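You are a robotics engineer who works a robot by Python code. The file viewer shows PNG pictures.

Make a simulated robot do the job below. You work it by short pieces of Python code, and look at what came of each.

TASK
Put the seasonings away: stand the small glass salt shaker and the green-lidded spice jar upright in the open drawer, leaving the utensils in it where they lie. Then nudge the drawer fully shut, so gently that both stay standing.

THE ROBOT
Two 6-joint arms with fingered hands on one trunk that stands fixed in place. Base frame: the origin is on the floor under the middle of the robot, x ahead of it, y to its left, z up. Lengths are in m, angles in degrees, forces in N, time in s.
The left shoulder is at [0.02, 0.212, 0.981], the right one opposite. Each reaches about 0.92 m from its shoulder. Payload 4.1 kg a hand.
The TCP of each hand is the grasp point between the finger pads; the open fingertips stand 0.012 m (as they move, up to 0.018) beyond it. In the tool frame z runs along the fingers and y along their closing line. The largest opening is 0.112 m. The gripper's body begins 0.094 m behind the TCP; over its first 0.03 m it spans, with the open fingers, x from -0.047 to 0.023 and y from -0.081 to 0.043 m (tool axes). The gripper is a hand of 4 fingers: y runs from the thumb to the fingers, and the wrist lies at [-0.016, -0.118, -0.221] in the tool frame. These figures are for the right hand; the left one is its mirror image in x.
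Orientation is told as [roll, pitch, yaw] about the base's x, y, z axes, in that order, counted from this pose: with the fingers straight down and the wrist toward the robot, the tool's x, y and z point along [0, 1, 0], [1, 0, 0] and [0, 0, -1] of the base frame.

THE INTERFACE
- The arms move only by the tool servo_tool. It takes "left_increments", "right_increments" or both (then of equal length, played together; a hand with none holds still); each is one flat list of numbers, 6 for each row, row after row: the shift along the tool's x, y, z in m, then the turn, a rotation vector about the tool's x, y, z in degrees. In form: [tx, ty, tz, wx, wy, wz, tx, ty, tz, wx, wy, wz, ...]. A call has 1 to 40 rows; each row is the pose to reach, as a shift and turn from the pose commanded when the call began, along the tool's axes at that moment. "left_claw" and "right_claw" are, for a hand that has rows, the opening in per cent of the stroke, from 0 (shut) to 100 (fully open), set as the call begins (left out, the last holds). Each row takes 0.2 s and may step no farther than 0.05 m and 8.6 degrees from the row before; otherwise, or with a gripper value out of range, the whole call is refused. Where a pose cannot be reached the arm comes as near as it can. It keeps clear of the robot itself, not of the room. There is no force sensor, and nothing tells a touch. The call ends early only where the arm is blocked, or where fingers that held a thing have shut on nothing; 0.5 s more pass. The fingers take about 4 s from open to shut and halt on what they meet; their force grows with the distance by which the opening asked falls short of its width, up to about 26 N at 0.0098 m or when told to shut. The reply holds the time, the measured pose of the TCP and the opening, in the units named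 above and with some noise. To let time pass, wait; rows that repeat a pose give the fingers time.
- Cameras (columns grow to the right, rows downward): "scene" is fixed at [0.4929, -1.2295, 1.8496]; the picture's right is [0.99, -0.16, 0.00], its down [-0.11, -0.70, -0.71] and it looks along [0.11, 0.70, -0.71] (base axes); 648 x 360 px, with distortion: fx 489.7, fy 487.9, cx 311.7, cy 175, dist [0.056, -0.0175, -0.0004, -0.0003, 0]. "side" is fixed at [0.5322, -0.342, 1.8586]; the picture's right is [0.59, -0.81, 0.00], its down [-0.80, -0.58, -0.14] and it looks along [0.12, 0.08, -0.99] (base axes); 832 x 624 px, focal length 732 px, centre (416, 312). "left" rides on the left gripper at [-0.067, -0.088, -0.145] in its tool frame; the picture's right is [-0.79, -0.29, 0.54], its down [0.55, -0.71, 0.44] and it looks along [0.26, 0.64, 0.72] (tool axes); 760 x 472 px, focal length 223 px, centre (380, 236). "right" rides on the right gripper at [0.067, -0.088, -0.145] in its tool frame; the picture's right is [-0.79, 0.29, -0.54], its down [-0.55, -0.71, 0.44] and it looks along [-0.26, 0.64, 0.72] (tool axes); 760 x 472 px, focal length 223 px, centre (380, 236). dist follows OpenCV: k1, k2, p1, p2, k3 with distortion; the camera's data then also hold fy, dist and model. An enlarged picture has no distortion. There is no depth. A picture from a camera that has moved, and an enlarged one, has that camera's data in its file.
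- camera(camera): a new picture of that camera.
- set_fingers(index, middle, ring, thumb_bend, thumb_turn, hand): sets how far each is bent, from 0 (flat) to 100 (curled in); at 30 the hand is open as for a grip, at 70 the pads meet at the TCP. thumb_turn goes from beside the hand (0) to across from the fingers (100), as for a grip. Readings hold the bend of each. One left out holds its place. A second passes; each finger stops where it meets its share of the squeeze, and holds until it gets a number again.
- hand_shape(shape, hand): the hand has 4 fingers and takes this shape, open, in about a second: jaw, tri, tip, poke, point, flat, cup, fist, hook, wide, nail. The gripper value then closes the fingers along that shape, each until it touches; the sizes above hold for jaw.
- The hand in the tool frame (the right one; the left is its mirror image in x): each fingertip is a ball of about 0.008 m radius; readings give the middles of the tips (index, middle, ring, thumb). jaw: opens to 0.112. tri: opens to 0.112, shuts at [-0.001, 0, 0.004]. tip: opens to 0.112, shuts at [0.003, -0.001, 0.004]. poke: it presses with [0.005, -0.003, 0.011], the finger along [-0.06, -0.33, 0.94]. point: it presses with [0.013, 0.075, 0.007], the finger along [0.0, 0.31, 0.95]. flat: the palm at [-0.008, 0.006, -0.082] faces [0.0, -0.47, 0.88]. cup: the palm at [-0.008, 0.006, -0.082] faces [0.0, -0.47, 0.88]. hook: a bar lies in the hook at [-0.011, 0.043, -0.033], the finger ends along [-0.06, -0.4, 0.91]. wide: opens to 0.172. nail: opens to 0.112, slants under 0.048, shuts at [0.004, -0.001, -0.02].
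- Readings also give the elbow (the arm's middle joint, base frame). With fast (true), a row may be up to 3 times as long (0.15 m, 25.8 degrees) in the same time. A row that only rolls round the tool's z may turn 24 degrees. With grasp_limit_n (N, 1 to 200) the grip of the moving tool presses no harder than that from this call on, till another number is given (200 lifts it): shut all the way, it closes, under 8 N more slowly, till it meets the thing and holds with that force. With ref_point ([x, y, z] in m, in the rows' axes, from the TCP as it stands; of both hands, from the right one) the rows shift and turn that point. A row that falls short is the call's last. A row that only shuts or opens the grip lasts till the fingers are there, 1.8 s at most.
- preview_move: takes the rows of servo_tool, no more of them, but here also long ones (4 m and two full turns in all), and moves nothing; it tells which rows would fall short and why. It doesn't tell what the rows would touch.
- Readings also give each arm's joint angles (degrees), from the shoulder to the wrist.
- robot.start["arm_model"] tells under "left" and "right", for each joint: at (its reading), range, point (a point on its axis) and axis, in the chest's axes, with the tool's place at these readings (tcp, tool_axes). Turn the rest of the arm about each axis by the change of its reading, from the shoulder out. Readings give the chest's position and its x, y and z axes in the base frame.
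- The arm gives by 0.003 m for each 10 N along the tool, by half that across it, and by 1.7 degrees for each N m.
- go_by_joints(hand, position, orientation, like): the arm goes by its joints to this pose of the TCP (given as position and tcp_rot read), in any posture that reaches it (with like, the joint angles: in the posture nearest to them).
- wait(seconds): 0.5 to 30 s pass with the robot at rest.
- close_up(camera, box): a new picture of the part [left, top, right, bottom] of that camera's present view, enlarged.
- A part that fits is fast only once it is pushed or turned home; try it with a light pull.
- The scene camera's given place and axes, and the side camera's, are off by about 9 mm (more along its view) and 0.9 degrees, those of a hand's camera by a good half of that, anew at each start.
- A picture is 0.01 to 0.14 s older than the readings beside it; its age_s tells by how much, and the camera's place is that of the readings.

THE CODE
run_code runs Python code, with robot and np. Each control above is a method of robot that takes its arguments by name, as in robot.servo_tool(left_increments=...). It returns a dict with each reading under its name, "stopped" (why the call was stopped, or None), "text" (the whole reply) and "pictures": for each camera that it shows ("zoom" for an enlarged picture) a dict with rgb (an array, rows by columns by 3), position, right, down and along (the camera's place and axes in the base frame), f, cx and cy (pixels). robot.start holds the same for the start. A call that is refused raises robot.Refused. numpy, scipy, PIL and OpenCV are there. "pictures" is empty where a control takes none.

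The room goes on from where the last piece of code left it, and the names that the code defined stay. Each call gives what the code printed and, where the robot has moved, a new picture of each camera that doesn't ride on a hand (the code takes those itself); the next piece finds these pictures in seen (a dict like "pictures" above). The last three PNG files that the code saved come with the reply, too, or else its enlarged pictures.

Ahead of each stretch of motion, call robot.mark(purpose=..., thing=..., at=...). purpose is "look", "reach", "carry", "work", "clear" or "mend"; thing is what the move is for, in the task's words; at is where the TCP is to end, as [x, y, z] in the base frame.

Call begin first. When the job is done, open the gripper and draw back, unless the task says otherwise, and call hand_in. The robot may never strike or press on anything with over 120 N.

Request:
begin()

```text
The code runs in /workdir/runs/start0.
clock: 0.0
left_position: [0.454, -0.0918, 1.1269]
left_tcp_rot: [-0.1, 0.0, -31.1]
left_gripper_width: 0.1118
left_shape: jaw
left_bend: [30.0, 30.0, 30.0, 30.0, 97.0]
left_fingertips: [[-0.0115, 0.0632, 0.0034], [0.0112, 0.0636, 0.0045], [0.0337, 0.0645, 0.0], [0.0004, -0.0642, 0.0018]]
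left_joint angles: [-51.3, 25.9, 0.0, 88.2, -31.2, 48.9, 31.8]
left_elbow: [0.1418, 0.1772, 1.3315]
right_position: [0.4007, -0.4569, 1.1504]
right_tcp_rot: [0.0, 0.0, -31.1]
right_gripper_width: 0.1116
right_shape: jaw
right_bend: [30.0, 30.0, 30.0, 30.0, 97.0]
right_fingertips: [[0.0112, 0.063, 0.004], [-0.0099, 0.0637, 0.0039], [-0.0345, 0.0636, -0.0005], [0.0001, -0.0643, 0.0022]]
right_joint angles: [1.3, -7.4, 0.0, 101.0, -42.2, 55.4, 38.7]
right_elbow: [0.012, -0.3396, 1.3326]
chest position: [-0.0012, 0.0001, 0.9805]
chest axes: [[1.0, 0.0, 0.0], [0.0, 1.0, 0.0], [0.0, 0.0, 1.0]]
at 0 s; pictures: scene, side
```

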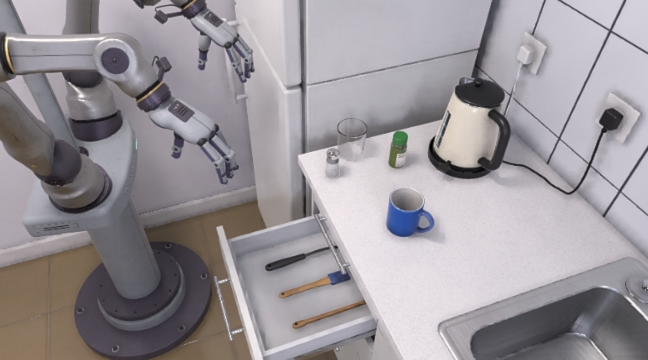

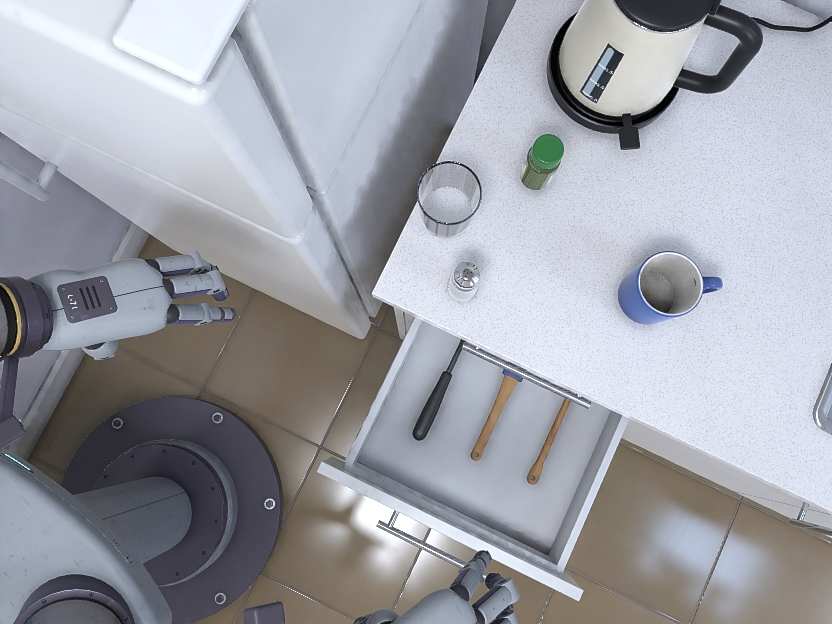

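```python
import numpy as np, json
from PIL import Image
s=robot.start
print(s.keys())
print(s['arm_model'])
for k,p in s['pictures'].items():
    print(k,{a:(b if a!='rgb' else b.shape) for a,b in p.items()})
z1=robot.close_up(camera='side',box=[400,110,600,320])
z2=robot.close_up(camera='scene',box=[300,105,440,195])
z3=robot.close_up(camera='scene',box=[200,195,400,360])
for z in (z1,z2,z3):
    p=z['pictures']['zoom'];print({a:(b if a!='rgb' else b.shape) for a,b in p.items()})
```

```text
dict_keys(['stopped', 'text', 'clock', 'left_position', 'left_tcp_rot', 'left_gripper_width', 'left_shape', 'left_bend', 'left_fingertips', 'left_joint angles', 'left_elbow', 'right_position', 'right_tcp_rot', 'right_gripper_width', 'right_shape', 'right_bend', 'right_fingertips', 'right_joint angles', 'right_elbow', 'chest position', 'chest axes', 'pictures', 'arm_model'])
{'left': {'at': [-51.28, 25.94, 0.0, 88.21, -31.2, 48.87, 31.84], 'range': [[-129.0, 129.0], [-84.0, 118.0], [0.0, 0.0], [2.0, 147.0], [-164.0, 164.0], [-115.0, 115.0], [-172.0, 172.0]], 'point': [[0.02, 0.1566, -0.1514], [0.02, 0.2119, 0.0], [0.0506, 0.2106, 0.1074], [0.1423, 0.178, 0.3518], [0.2029, 0.1057, 0.3743], [0.3619, -0.0169, 0.3674], [0.3979, -0.0387, 0.3115]], 'axis': [[0.0, 0.3429, 0.9394], [0.7802, 0.5876, -0.2145], [0.0, 0.0, 0.0], [0.7802, 0.5876, -0.2145], [-0.5708, 0.8091, 0.1402], [0.8, 0.5093, 0.3173], [-0.515, 0.3113, 0.7987]], 'slides': [False, False, False, False, False, False, False], 'tcp': [0.4545, -0.0921, 0.146], 'tool_axes': [[0.517, 0.856, -0.0002], [0.856, -0.517, -0.0001], [-0.0002, -0.0001, -1.0]]}, 'right': {'at': [1.33, -7.4, 0.0, 100.98, -42.24, 55.42, 38.71], 'range': [[-129.0, 129.0], [-84.0, 118.0], [0.0, 0.0], [2.0, 147.0], [-164.0, 164.0], [-115.0, 115.0], [-172.0, 172.0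]], 'point': [[0.02, -0.1566, -0.1514], [0.02, -0.2119, 0.0], [0.0056, -0.2496, 0.1041], [0.0081, -0.3398, 0.3512], [0.1, -0.3524, 0.3793], [0.2921, -0.4104, 0.3901], [0.3282, -0.4321, 0.3342]], 'axis': [[0.0, 0.3429, -0.9394], [0.0233, 0.9391, 0.3428], [0.0, 0.0, 0.0], [0.0233, 0.9391, 0.3428], [0.9978, -0.0005, -0.0665], [-0.0247, 0.9262, -0.3761], [0.5154, -0.3106, -0.7987]], 'slides': [False, False, False, False, False, False, False], 'tcp': [0.4018, -0.4573, 0.1688], 'tool_axes': [[0.5165, 0.8563, 0.0003], [0.8563, -0.5165, 0.0], [0.0001, 0.0003, -1.0]]}}
scene {'position': array([ 0.4929, -1.2295,  1.8496]), 'right': array([ 0.9873, -0.1592,  0.    ]), 'down': array([-0.1122, -0.6961, -0.7091]), 'along': array([ 0.1129,  0.7001, -0.7051]), 'f': 489.7, 'cx': 311.7, 'cy': 175.0, 'fy': 487.9, 'dist': array([ 0.056 , -0.0175, -0.0004, -0.0003,  0.    ]), 'model': 'radial', 'age_s': 0.042, 'rgb': (360, 648, 3)}
right {'position': array([ 0.3603, -0.3538,  1.2952]), 'right': array([-0.1651, -0.8262,  0.5388]), 'down': array([-0.8938, -0.1056, -0.4358]), 'along': array([ 0.4169, -0.5535, -0.721 ]), 'f': 223.1, 'cx': 380.0, 'cy': 236.0, 'age_s': 0.034, 'rgb': (472, 760, 3)}
left {'position': array([ 0.3448, -0.1053,  1.2705]), 'right': array([-0.6551, -0.5301, -0.5383]), 'down': array([-0.322 ,  0.8404, -0.4358]), 'along': array([ 0.6835, -0.1122, -0.7214]), 'f': 223.1, 'cx': 380.0, 'cy': 236.0, 'age_s': 0.026, 'rgb': (472, 760, 3)}
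side {'position': array([ 0.5322, -0.342 ,  1.8586]), 'right': array([ 0.5901, -0.8074,  0.    ]), 'down': array([-0.7991, -0.584 , -0.1426]), 'along': array([ 0.1151,  0.0841, -0.9898]), 'f': 731.5, 'cx': 416.0, 'cy': 312.0, 'age_s': 0.105, 'rgb': (624, 832, 3)}
{'position': array([ 0.5322, -0.342 ,  1.8586]), 'right': array([ 0.5901, -0.8074,  0.    ]), 'down': array([-0.7991, -0.584 , -0.1426]), 'along': array([ 0.1151,  0.0841, -0.9898]), 'f': 2173.7, 'cx': 166.4, 'cy': 600.2, 'age_s': 0.105, 'rgb': (624, 832, 3)}
{'position': array([ 0.4929, -1.2295,  1.8496]), 'right': array([ 0.9873, -0.1592,  0.    ]), 'down': array([-0.1122, -0.6961, -0.7091]), 'along': array([ 0.1129,  0.7001, -0.7051]), 'f': 1948.8, 'cx': 92.7, 'cy': 279.2, 'age_s': 0.042, 'rgb': (359, 648, 3)}
{'position': array([ 0.4929, -1.2295,  1.8496]), 'right': array([ 0.9873, -0.1592,  0.    ]), 'down': array([-0.1122, -0.6961, -0.7091]), 'along': array([ 0.1129,  0.7001, -0.7051]), 'f': 1070.6, 'cx': 349.3, 'cy': -43.9, 'age_s': 0.042, 'rgb': (359, 648, 3)}
at 0 s; pictures: 002_zoom.png, 003_zoom.png, 004_zoom.png
```

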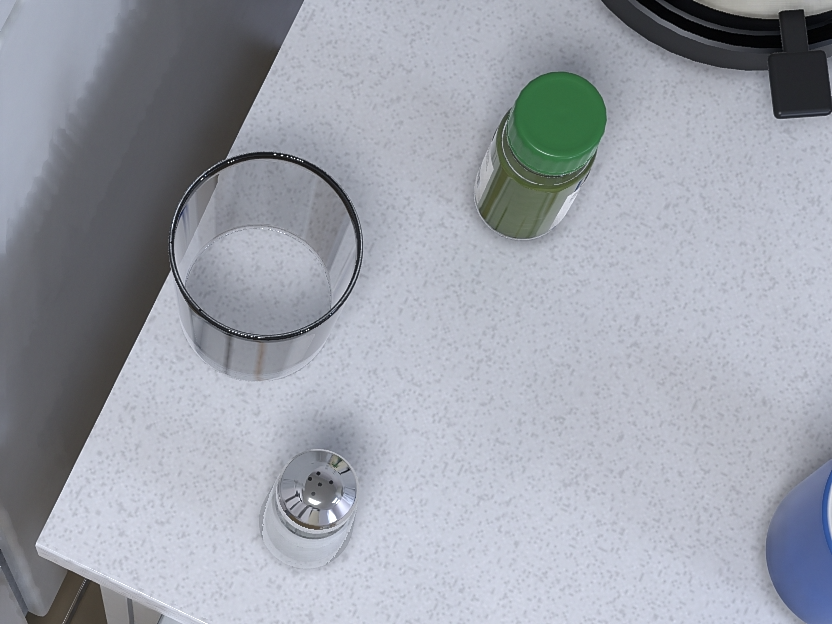

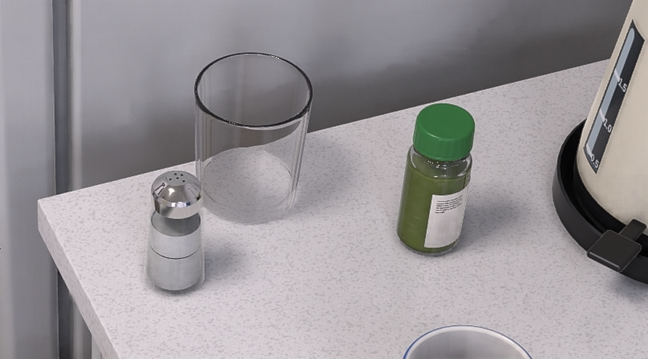

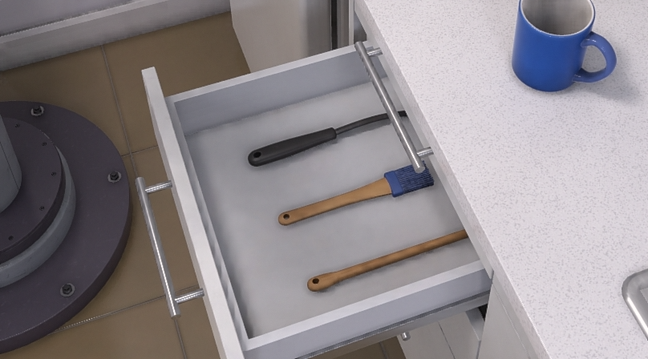

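```python
z4=robot.close_up(camera='side',box=[300,290,650,620])
pl=robot.camera(camera='left')['pictures']['left']; pr=robot.camera(camera='right')['pictures']['right']
Z1,Z2,Z3,Z4=[z['pictures']['zoom'] for z in (z1,z2,z3,z4)]
print({a:(b if a!='rgb' else b.shape) for a,b in Z4.items()})
Image.fromarray(Z4['rgb']).resize((1664,1248),Image.LANCZOS).save('a.png')
Image.fromarray(pl['rgb']).resize((1520,944),Image.LANCZOS).save('b.png')
Image.fromarray(pr['rgb']).resize((1520,944),Image.LANCZOS).save('c.png')
```

```text
{'position': array([ 0.5322, -0.342 ,  1.8586]), 'right': array([ 0.5901, -0.8074,  0.    ]), 'down': array([-0.7991, -0.584 , -0.1426]), 'along': array([ 0.1151,  0.0841, -0.9898]), 'f': 1383.3, 'cx': 304.4, 'cy': 41.6, 'age_s': 0.105, 'rgb': (624, 832, 3)}
at 0 s; pictures: a.png, b.png, c.png
```

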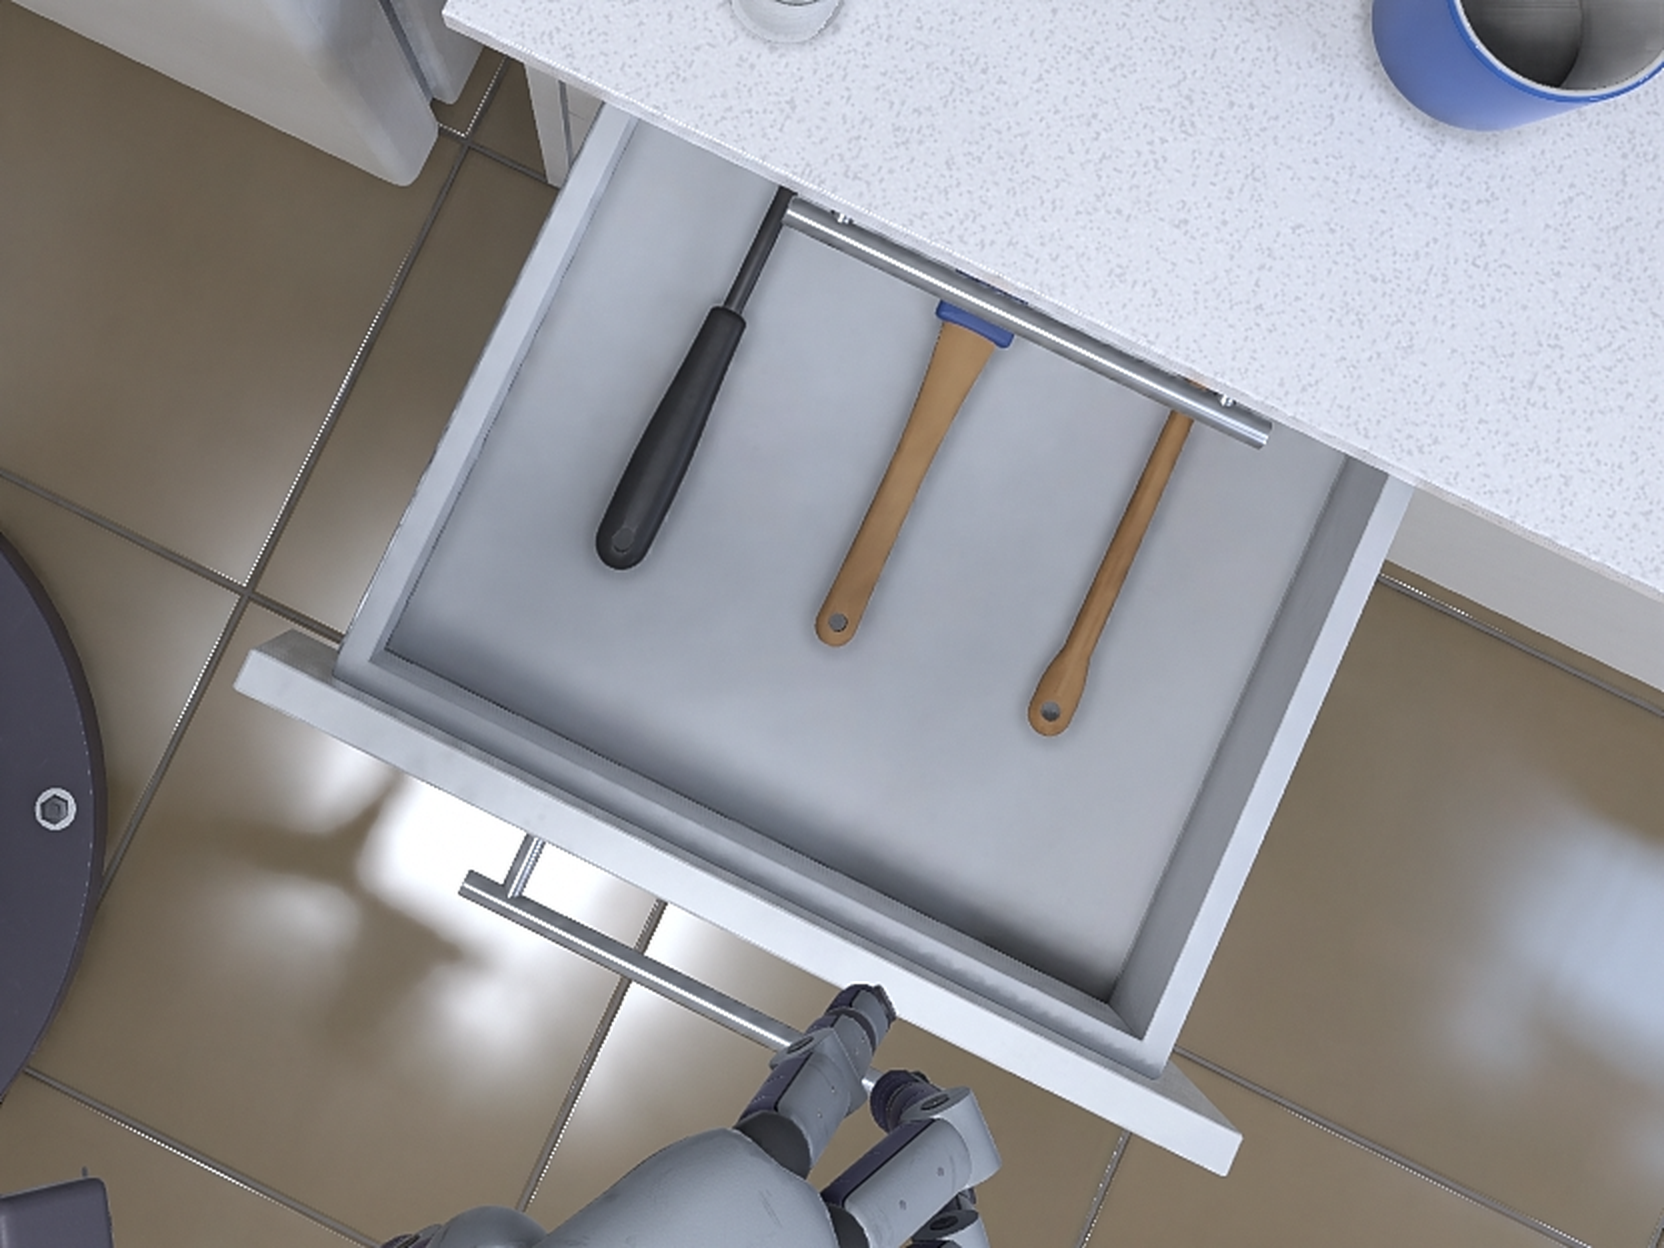

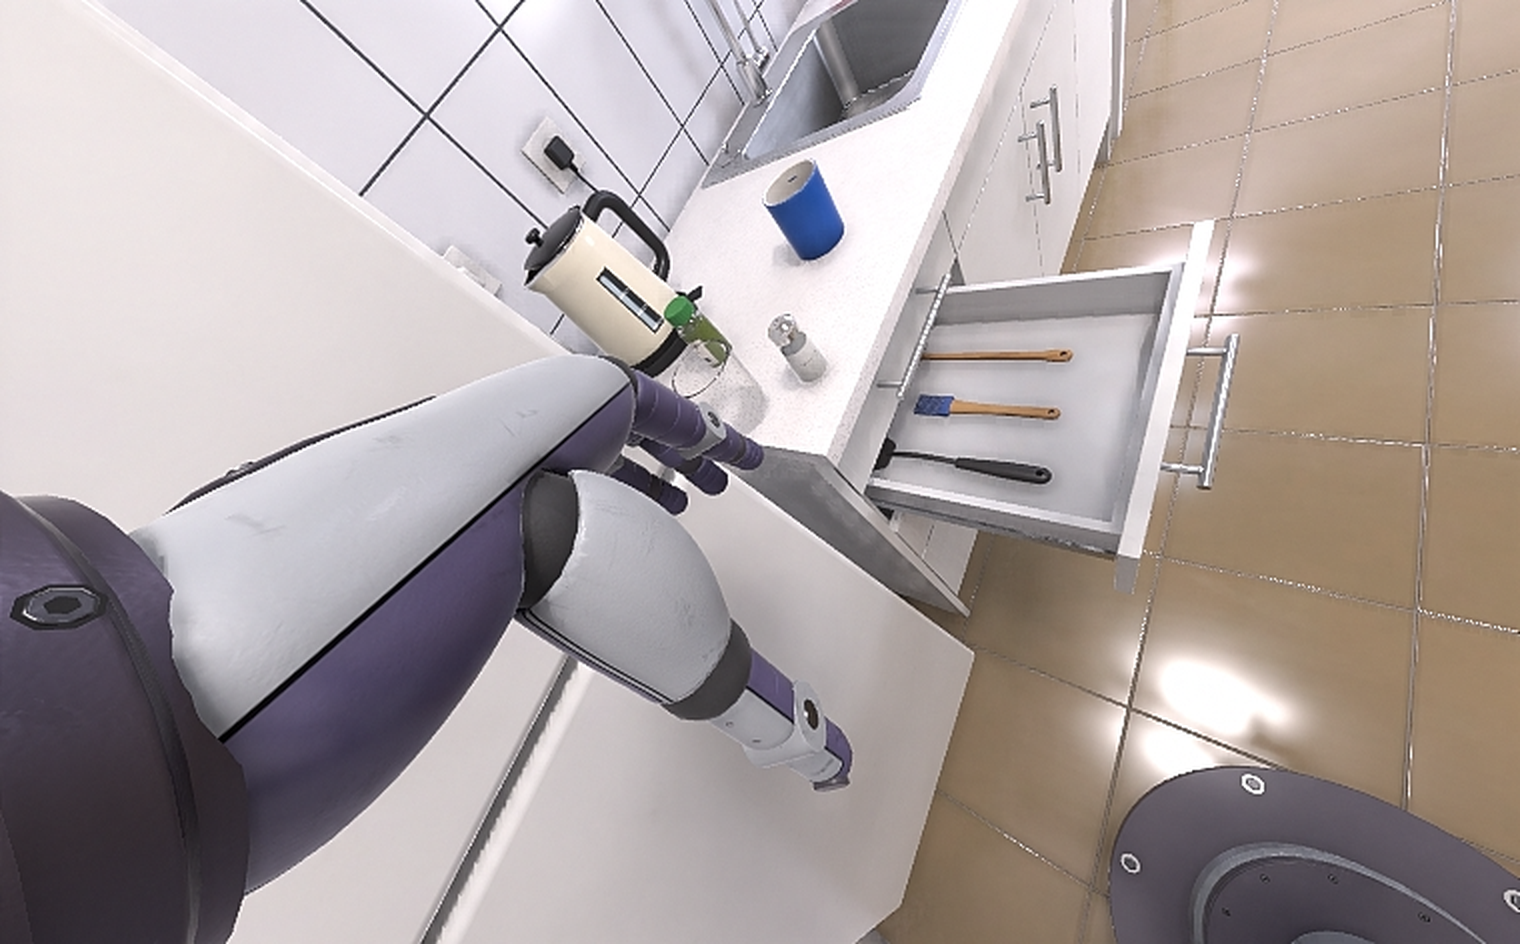

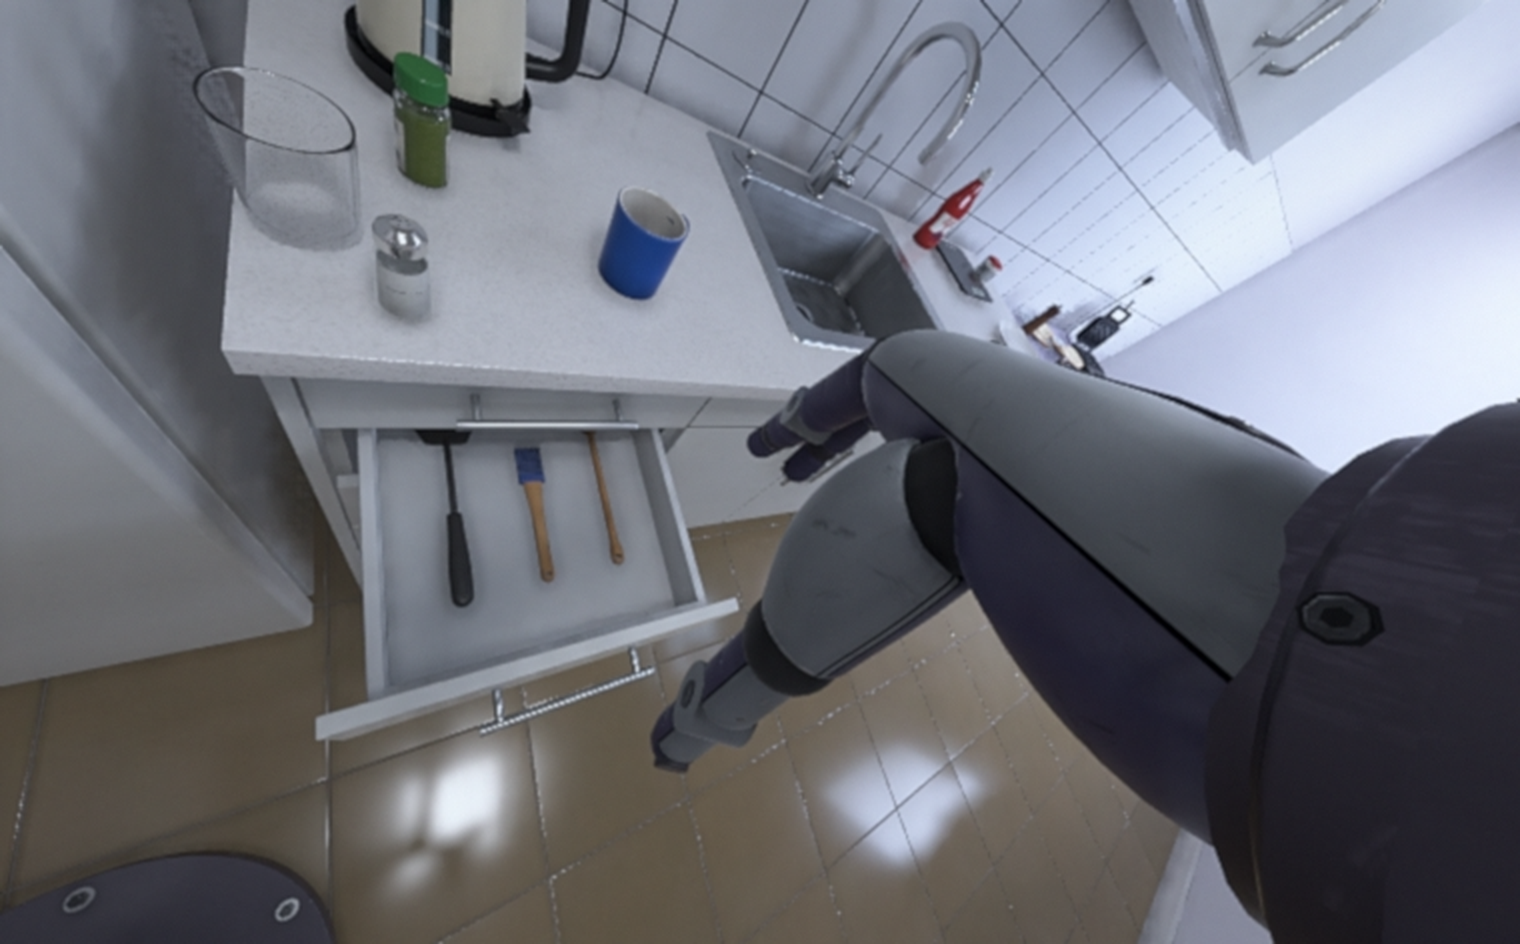

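```python
Z5=robot.close_up(camera='right',box=[80,10,280,200])['pictures']['zoom']
Z6=robot.close_up(camera='right',box=[140,180,390,380])['pictures']['zoom']
Z7=robot.close_up(camera='left',box=[410,100,630,310])['pictures']['zoom']
Z8=robot.close_up(camera='left',box=[320,130,440,240])['pictures']['zoom']
def sv(Z,n,k=2):
    im=Image.fromarray(Z['rgb']); im.resize((im.width*k,im.height*k),Image.LANCZOS).save(n)
sv(Z5,'a.png');sv(Z6,'b.png');sv(Z7,'c.png')
for Z in (Z5,Z6,Z7,Z8): print(Z['f'],Z['cx'],Z['cy'],Z['rgb'].shape)
```

```text
554.3 876.8 561.4 (472, 760, 3)
526.6 651.4 132.2 (472, 760, 3)
501.5 65.3 305.7 (472, 760, 3)
957.5 380.0 454.8 (472, 760, 3)
at 0 s; pictures: a.png, b.png, c.png
```

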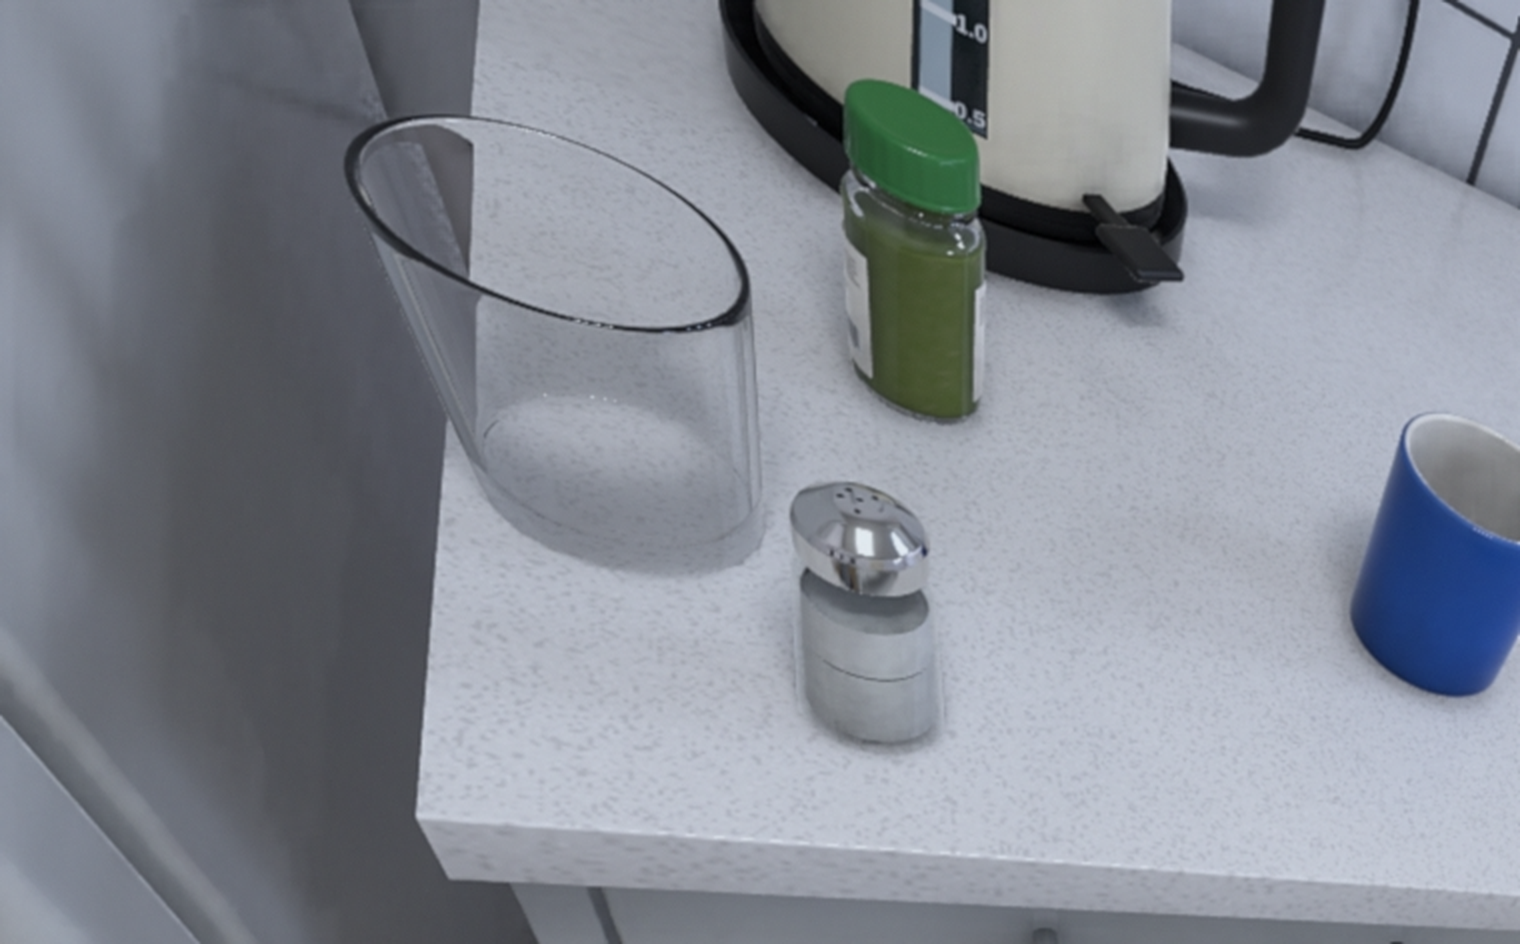

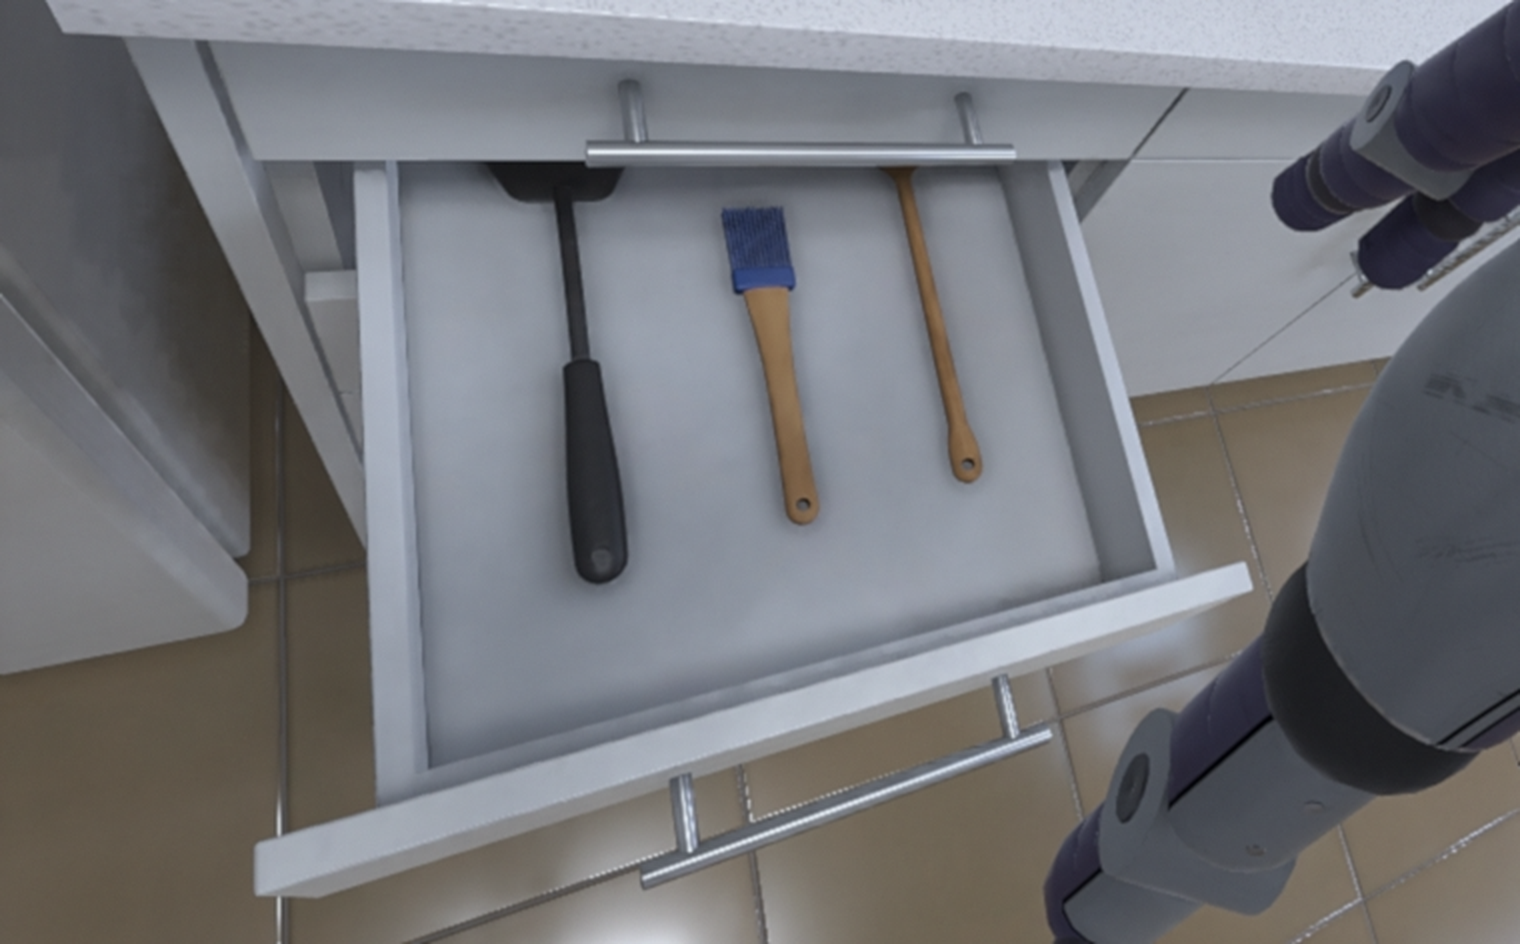

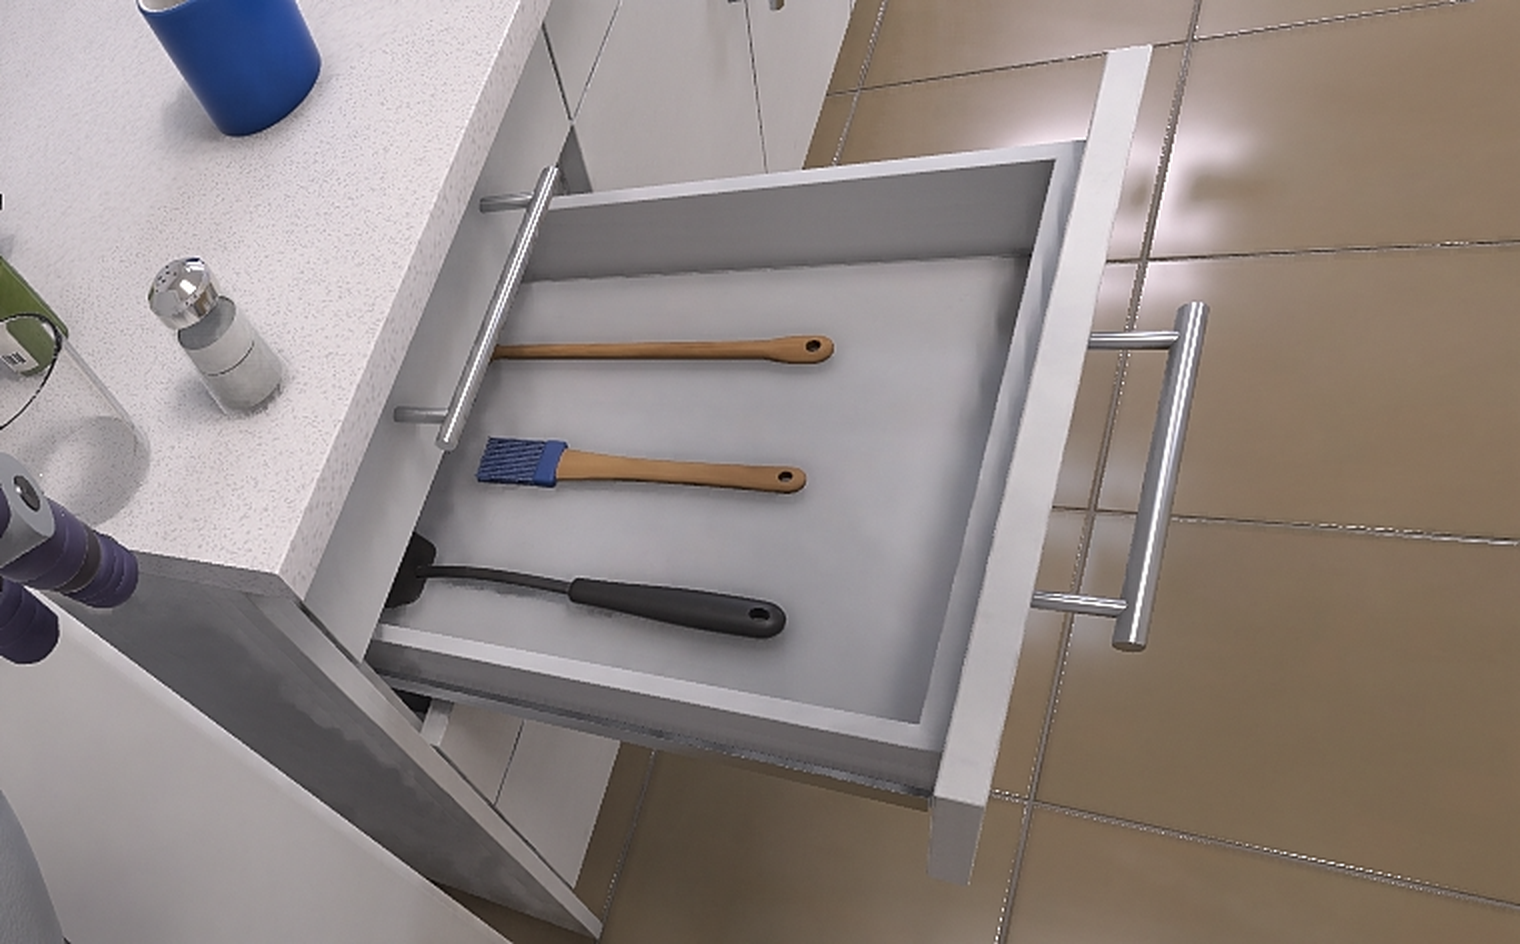

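```python
sv(Z8,'a.png');sv(Z2,'b.png');sv(Z3,'c.png')
```

```text
at 0 s; pictures: a.png, b.png, c.png
```

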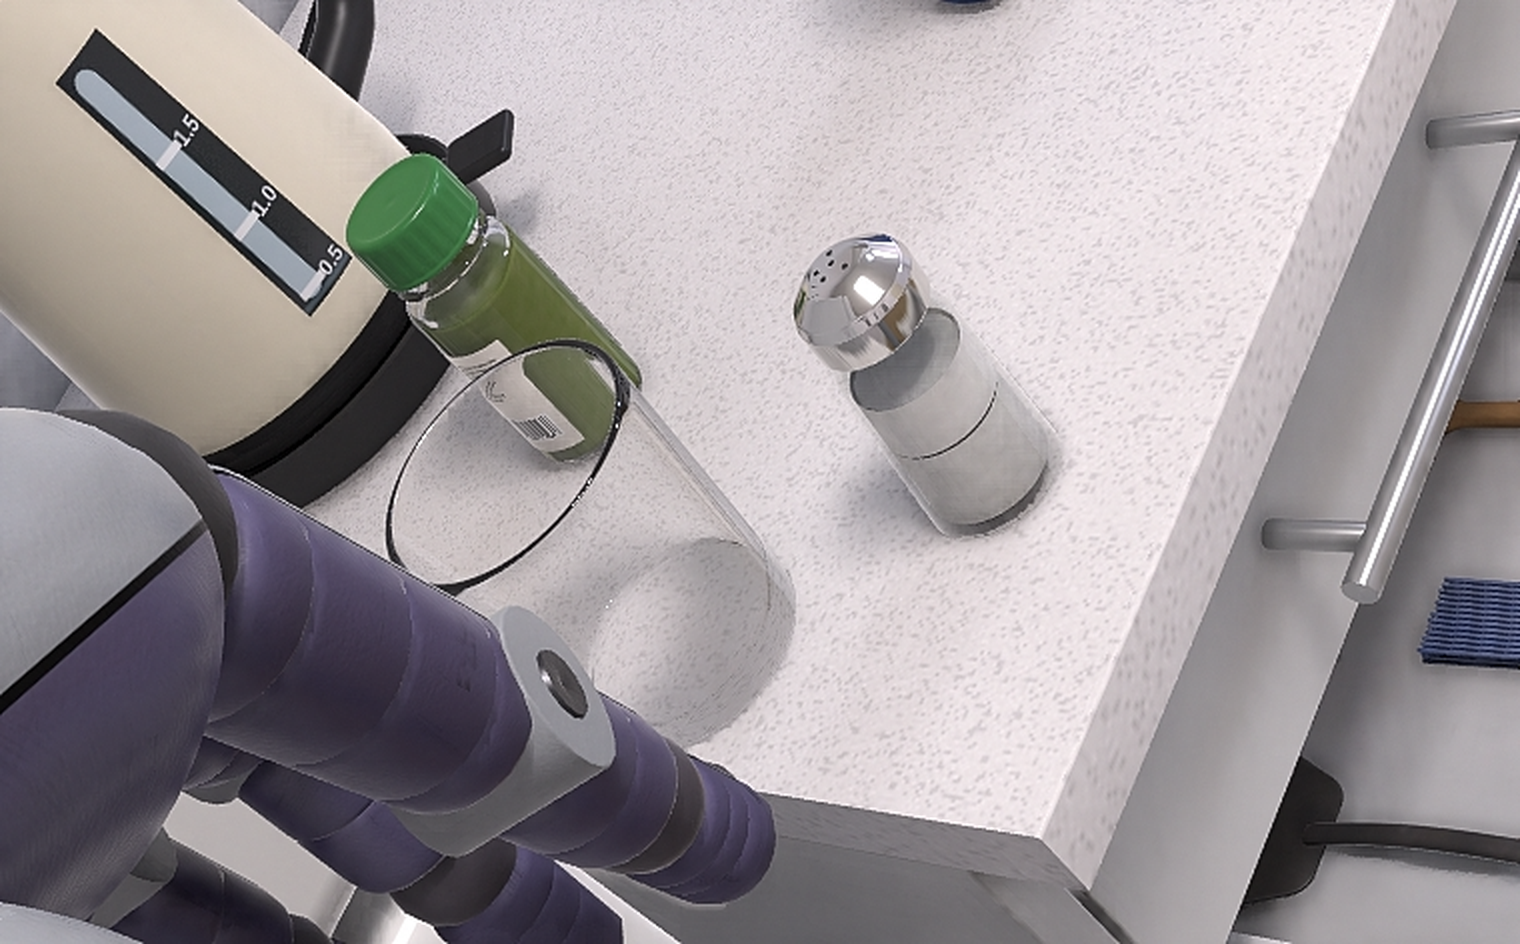

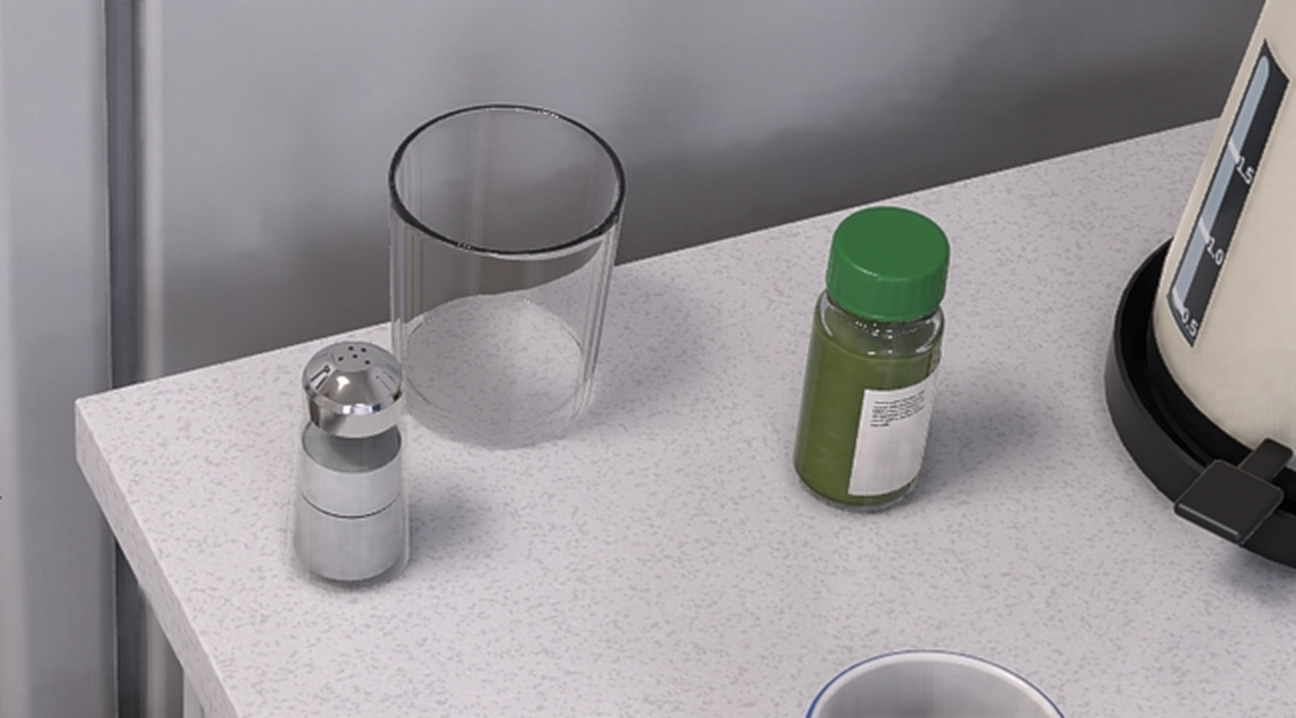

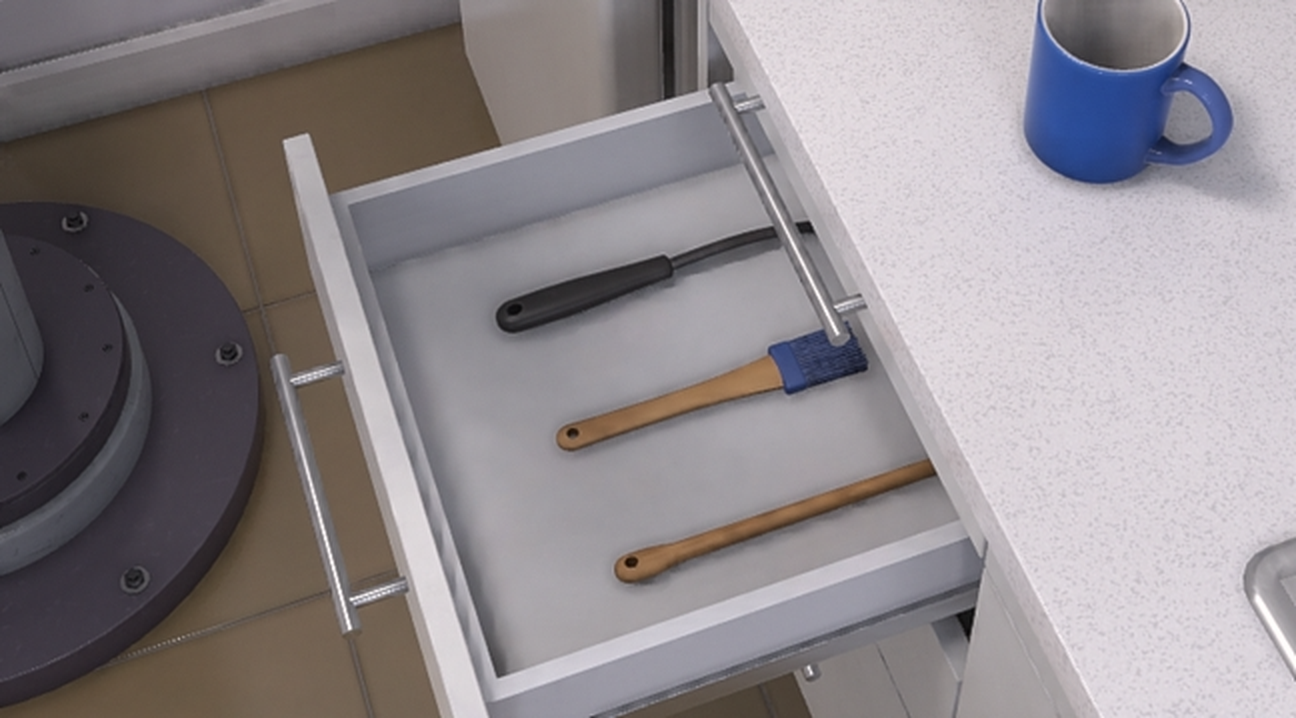

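```python
from scipy.spatial.transform import Rotation as Rot
from scipy.optimize import least_squares
np.set_printoptions(precision=4,suppress=True,linewidth=160)
V={1:(Z1,'side',1),2:(Z2,'scene',2),3:(Z3,'scene',2),4:(Z4,'side',2),5:(Z5,'right',2),6:(Z6,'right',2),7:(Z7,'left',2),8:(Z8,'left',2)}
obs={
'corner':{1:(36,545),2:(76,400),5:(417,815),7:(277,575),8:(1041,838),4:(444,12)},
'shaker':{1:(320,485),2:(353,354),5:(860,499),8:(826,272)},
'jar':{1:(560,113),2:(890,243),5:(911,118),8:(393,203)},
'spat':{3:(514,310),4:(622,540),6:(601,560),7:(759,613)},
'brush':{3:(572,433),4:(837,622),6:(803,504),7:(786,477)},
'spoon':{3:(631,563),4:(1050,712),6:(968,464),7:(814,345)},
'fLO':{3:(284,141),4:(234,686),6:(256,894),7:(984,806)},
'fLI':{3:(308,134),4:(252,650),6:(256,843),7:(934,797)},
'fRO':{4:(1226,1176),6:(1252,589),7:(1152,45)},
'fRI':{4:(1243,1136),6:(1245,562),7:(1108,50)},
'bL':{3:(348,205),4:(369,659),6:(414,773),7:(920,724)},
'bR':{3:(497,679),4:(1143,1039),6:(1157,569),7:(1055,158)},
'hL':{3:(279,358),4:(465,883),6:(643,877),7:(1129,645)},
'hR':{3:(351,632),6:(1050,733),7:(1194,305)},
'tL':{3:(717,88),4:(787,212),6:(587,154),7:(446,444),8:(1361,593)},
'tR':{3:(840,340),4:(1267,435),6:(1014,153),7:(551,169)},
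'tile':{4:(247,592),3:(262,308),6:(281,577)},
'cornerlow':{5:(449,878),6:(62,32),7:(302,599),8:(1088,888),2:(77,460)},
'topfrontLow':{6:(254,160),7:(362,661)},
'topfrontLowR':{6:(1128,159),7:(570,121)},
'fLbot':{6:(318,897),7:(968,885)},
'third':{6:(305,301),7:(437,745)},
}
cams=['side','scene','right','left']
corr={c:np.zeros(6) for c in cams}
def campose(Z,c,cr=None):
    d=(cr or corr)[c]
    R=np.array([Z['right'],Z['down'],Z['along']]).T
    return Z['position']+R@d[:3], R@Rot.from_rotvec(d[3:]).as_matrix()
def proj(Z,c,P,k=1,cr=None):
    o,R=campose(Z,c,cr); q=(np.asarray(P)-o)@R
    return np.stack([Z['f']*q[...,0]/q[...,2]+Z['cx'],Z['f']*q[...,1]/q[...,2]+Z['cy']],-1)*k
def ray(Z,c,uv,k=1,cr=None):
    o,R=campose(Z,c,cr); d=R@np.array([(uv[0]/k-Z['cx'])/Z['f'],(uv[1]/k-Z['cy'])/Z['f'],1]); return o,d/np.linalg.norm(d)
def tri(ob):
    A=np.zeros((3,3));b=np.zeros(3)
    for v,uv in ob.items():
        o,d=ray(V[v][0],V[v][1],uv,V[v][2]);M=np.eye(3)-np.outer(d,d);A+=M;b+=M@o
    return np.linalg.solve(A,b)
def onz(v,uv,z):
    o,d=ray(V[v][0],V[v][1],uv,V[v][2]); return o+d*(z-o[2])/d[2]
def BA():
    global corr,P
    names=list(obs);P0=np.array([tri(obs[n]) for n in names])
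    def res(x):
        cr={c:x[6*i:6*i+6] for i,c in enumerate(cams)};Q=dict(zip(names,x[24:].reshape(-1,3)));r=[]
        for n in names:
            for v,uv in obs[n].items():
                r+=list((proj(V[v][0],V[v][1],Q[n],V[v][2],cr)-uv)/V[v][2]/0.8)
        for c in cams:
            k=1 if c in('side','scene') else 0.55
            r+=list(cr[c][:3]/(np.array([.005,.005,.008])*k))+list(cr[c][3:]/(np.radians(.55)*k))
        r.append(Q['tile'][2]/0.002)
        for a,b in (('fLO','fRO'),('fLI','fRI'),('bL','bR'),('hL','hR'),('tL','tR')): r.append((Q[a][2]-Q[b][2])/0.0007)
        return np.array(r)
    sol=least_squares(res,np.r_[np.concatenate([corr[c] for c in cams]),P0.ravel()],loss='soft_l1',x_scale=0.01)
    corr={c:sol.x[6*i:6*i+6] for i,c in enumerate(cams)};P=dict(zip(names,sol.x[24:].reshape(-1,3)))
    for c in cams: print(c,corr[c][:3],np.degrees(corr[c][3:]))
    for n in names: print(n,P[n],[round(float(np.linalg.norm(proj(V[v][0],V[v][1],P[n],V[v][2])-uv)),1) for v,uv in obs[n].items()])
BA()
```

```text
side [ 0.0056 -0.0146 -0.0615] [-0.0265  0.3084  0.1637]
scene [ 0.0127  0.0244 -0.0994] [-0.4712  0.8744  0.305 ]
right [-0.001   0.0174  0.0086] [-0.1208 -0.6378  0.1546]
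left [-0.0001  0.0394 -0.0015] [-0.1137 -0.4882  0.2321]
corner [ 0.6537 -0.1864  0.8379] [0.8, 1.2, 3.2, 1.1, 0.7, 0.5]
shaker [ 0.7421 -0.2898  0.9401] [0.7, 3.3, 3.4, 9.8]
jar [ 0.9473 -0.2795  0.9557] [0.8, 3.1, 1.8, 4.6]
spat [ 0.5241 -0.3715  0.5202] [0.6, 0.4, 3.6, 2.8]
brush [ 0.5544 -0.4822  0.5149] [0.2, 0.2, 0.8, 0.8]
spoon [ 0.581  -0.593   0.5178] [0.2, 0.5, 1.0, 0.4]
fLO [ 0.3674 -0.2644  0.6288] [1.6, 1.2, 1.1, 2.3]
fLI [ 0.386  -0.2609  0.6291] [1.5, 0.9, 1.7, 0.7]
fRO [ 0.457  -0.7526  0.6288] [0.7, 1.6, 0.6]
fRI [ 0.4759 -0.7493  0.6292] [1.4, 1.6, 0.6]
bL [ 0.4093 -0.3063  0.5948] [1.8, 2.7, 1.7, 2.7]
bR [ 0.4817 -0.6982  0.5949] [2.3, 0.9, 1.2, 0.5]
hL [ 0.3481 -0.4051  0.5511] [1.0, 1.1, 0.8, 1.5]
hR [ 0.3891 -0.6292  0.5514] [2.2, 2.5, 0.8]
tL [ 0.6839 -0.3423  0.7181] [2.0, 1.8, 0.3, 0.7, 2.0]
tR [ 0.7261 -0.5669  0.7185] [1.0, 0.5, 0.9, 0.9]
tile [ 0.3403 -0.1949  0.0022] [0.9, 194.6, 376.0]
cornerlow [ 0.6539 -0.1863  0.8058] [0.6, 1.8, 1.7, 1.0, 3.4]
topfrontLow [ 0.7014 -0.2039  0.6408] [0.4, 0.5]
topfrontLowR [ 0.7909 -0.6877  0.6415] [0.8, 0.8]
fLbot [ 0.3662 -0.265   0.4672] [0.3, 0.3]
third [ 0.703  -0.2019  0.4663] [1.6, 2.4]
at 0 s; pictures: none, as the robot has not moved
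```

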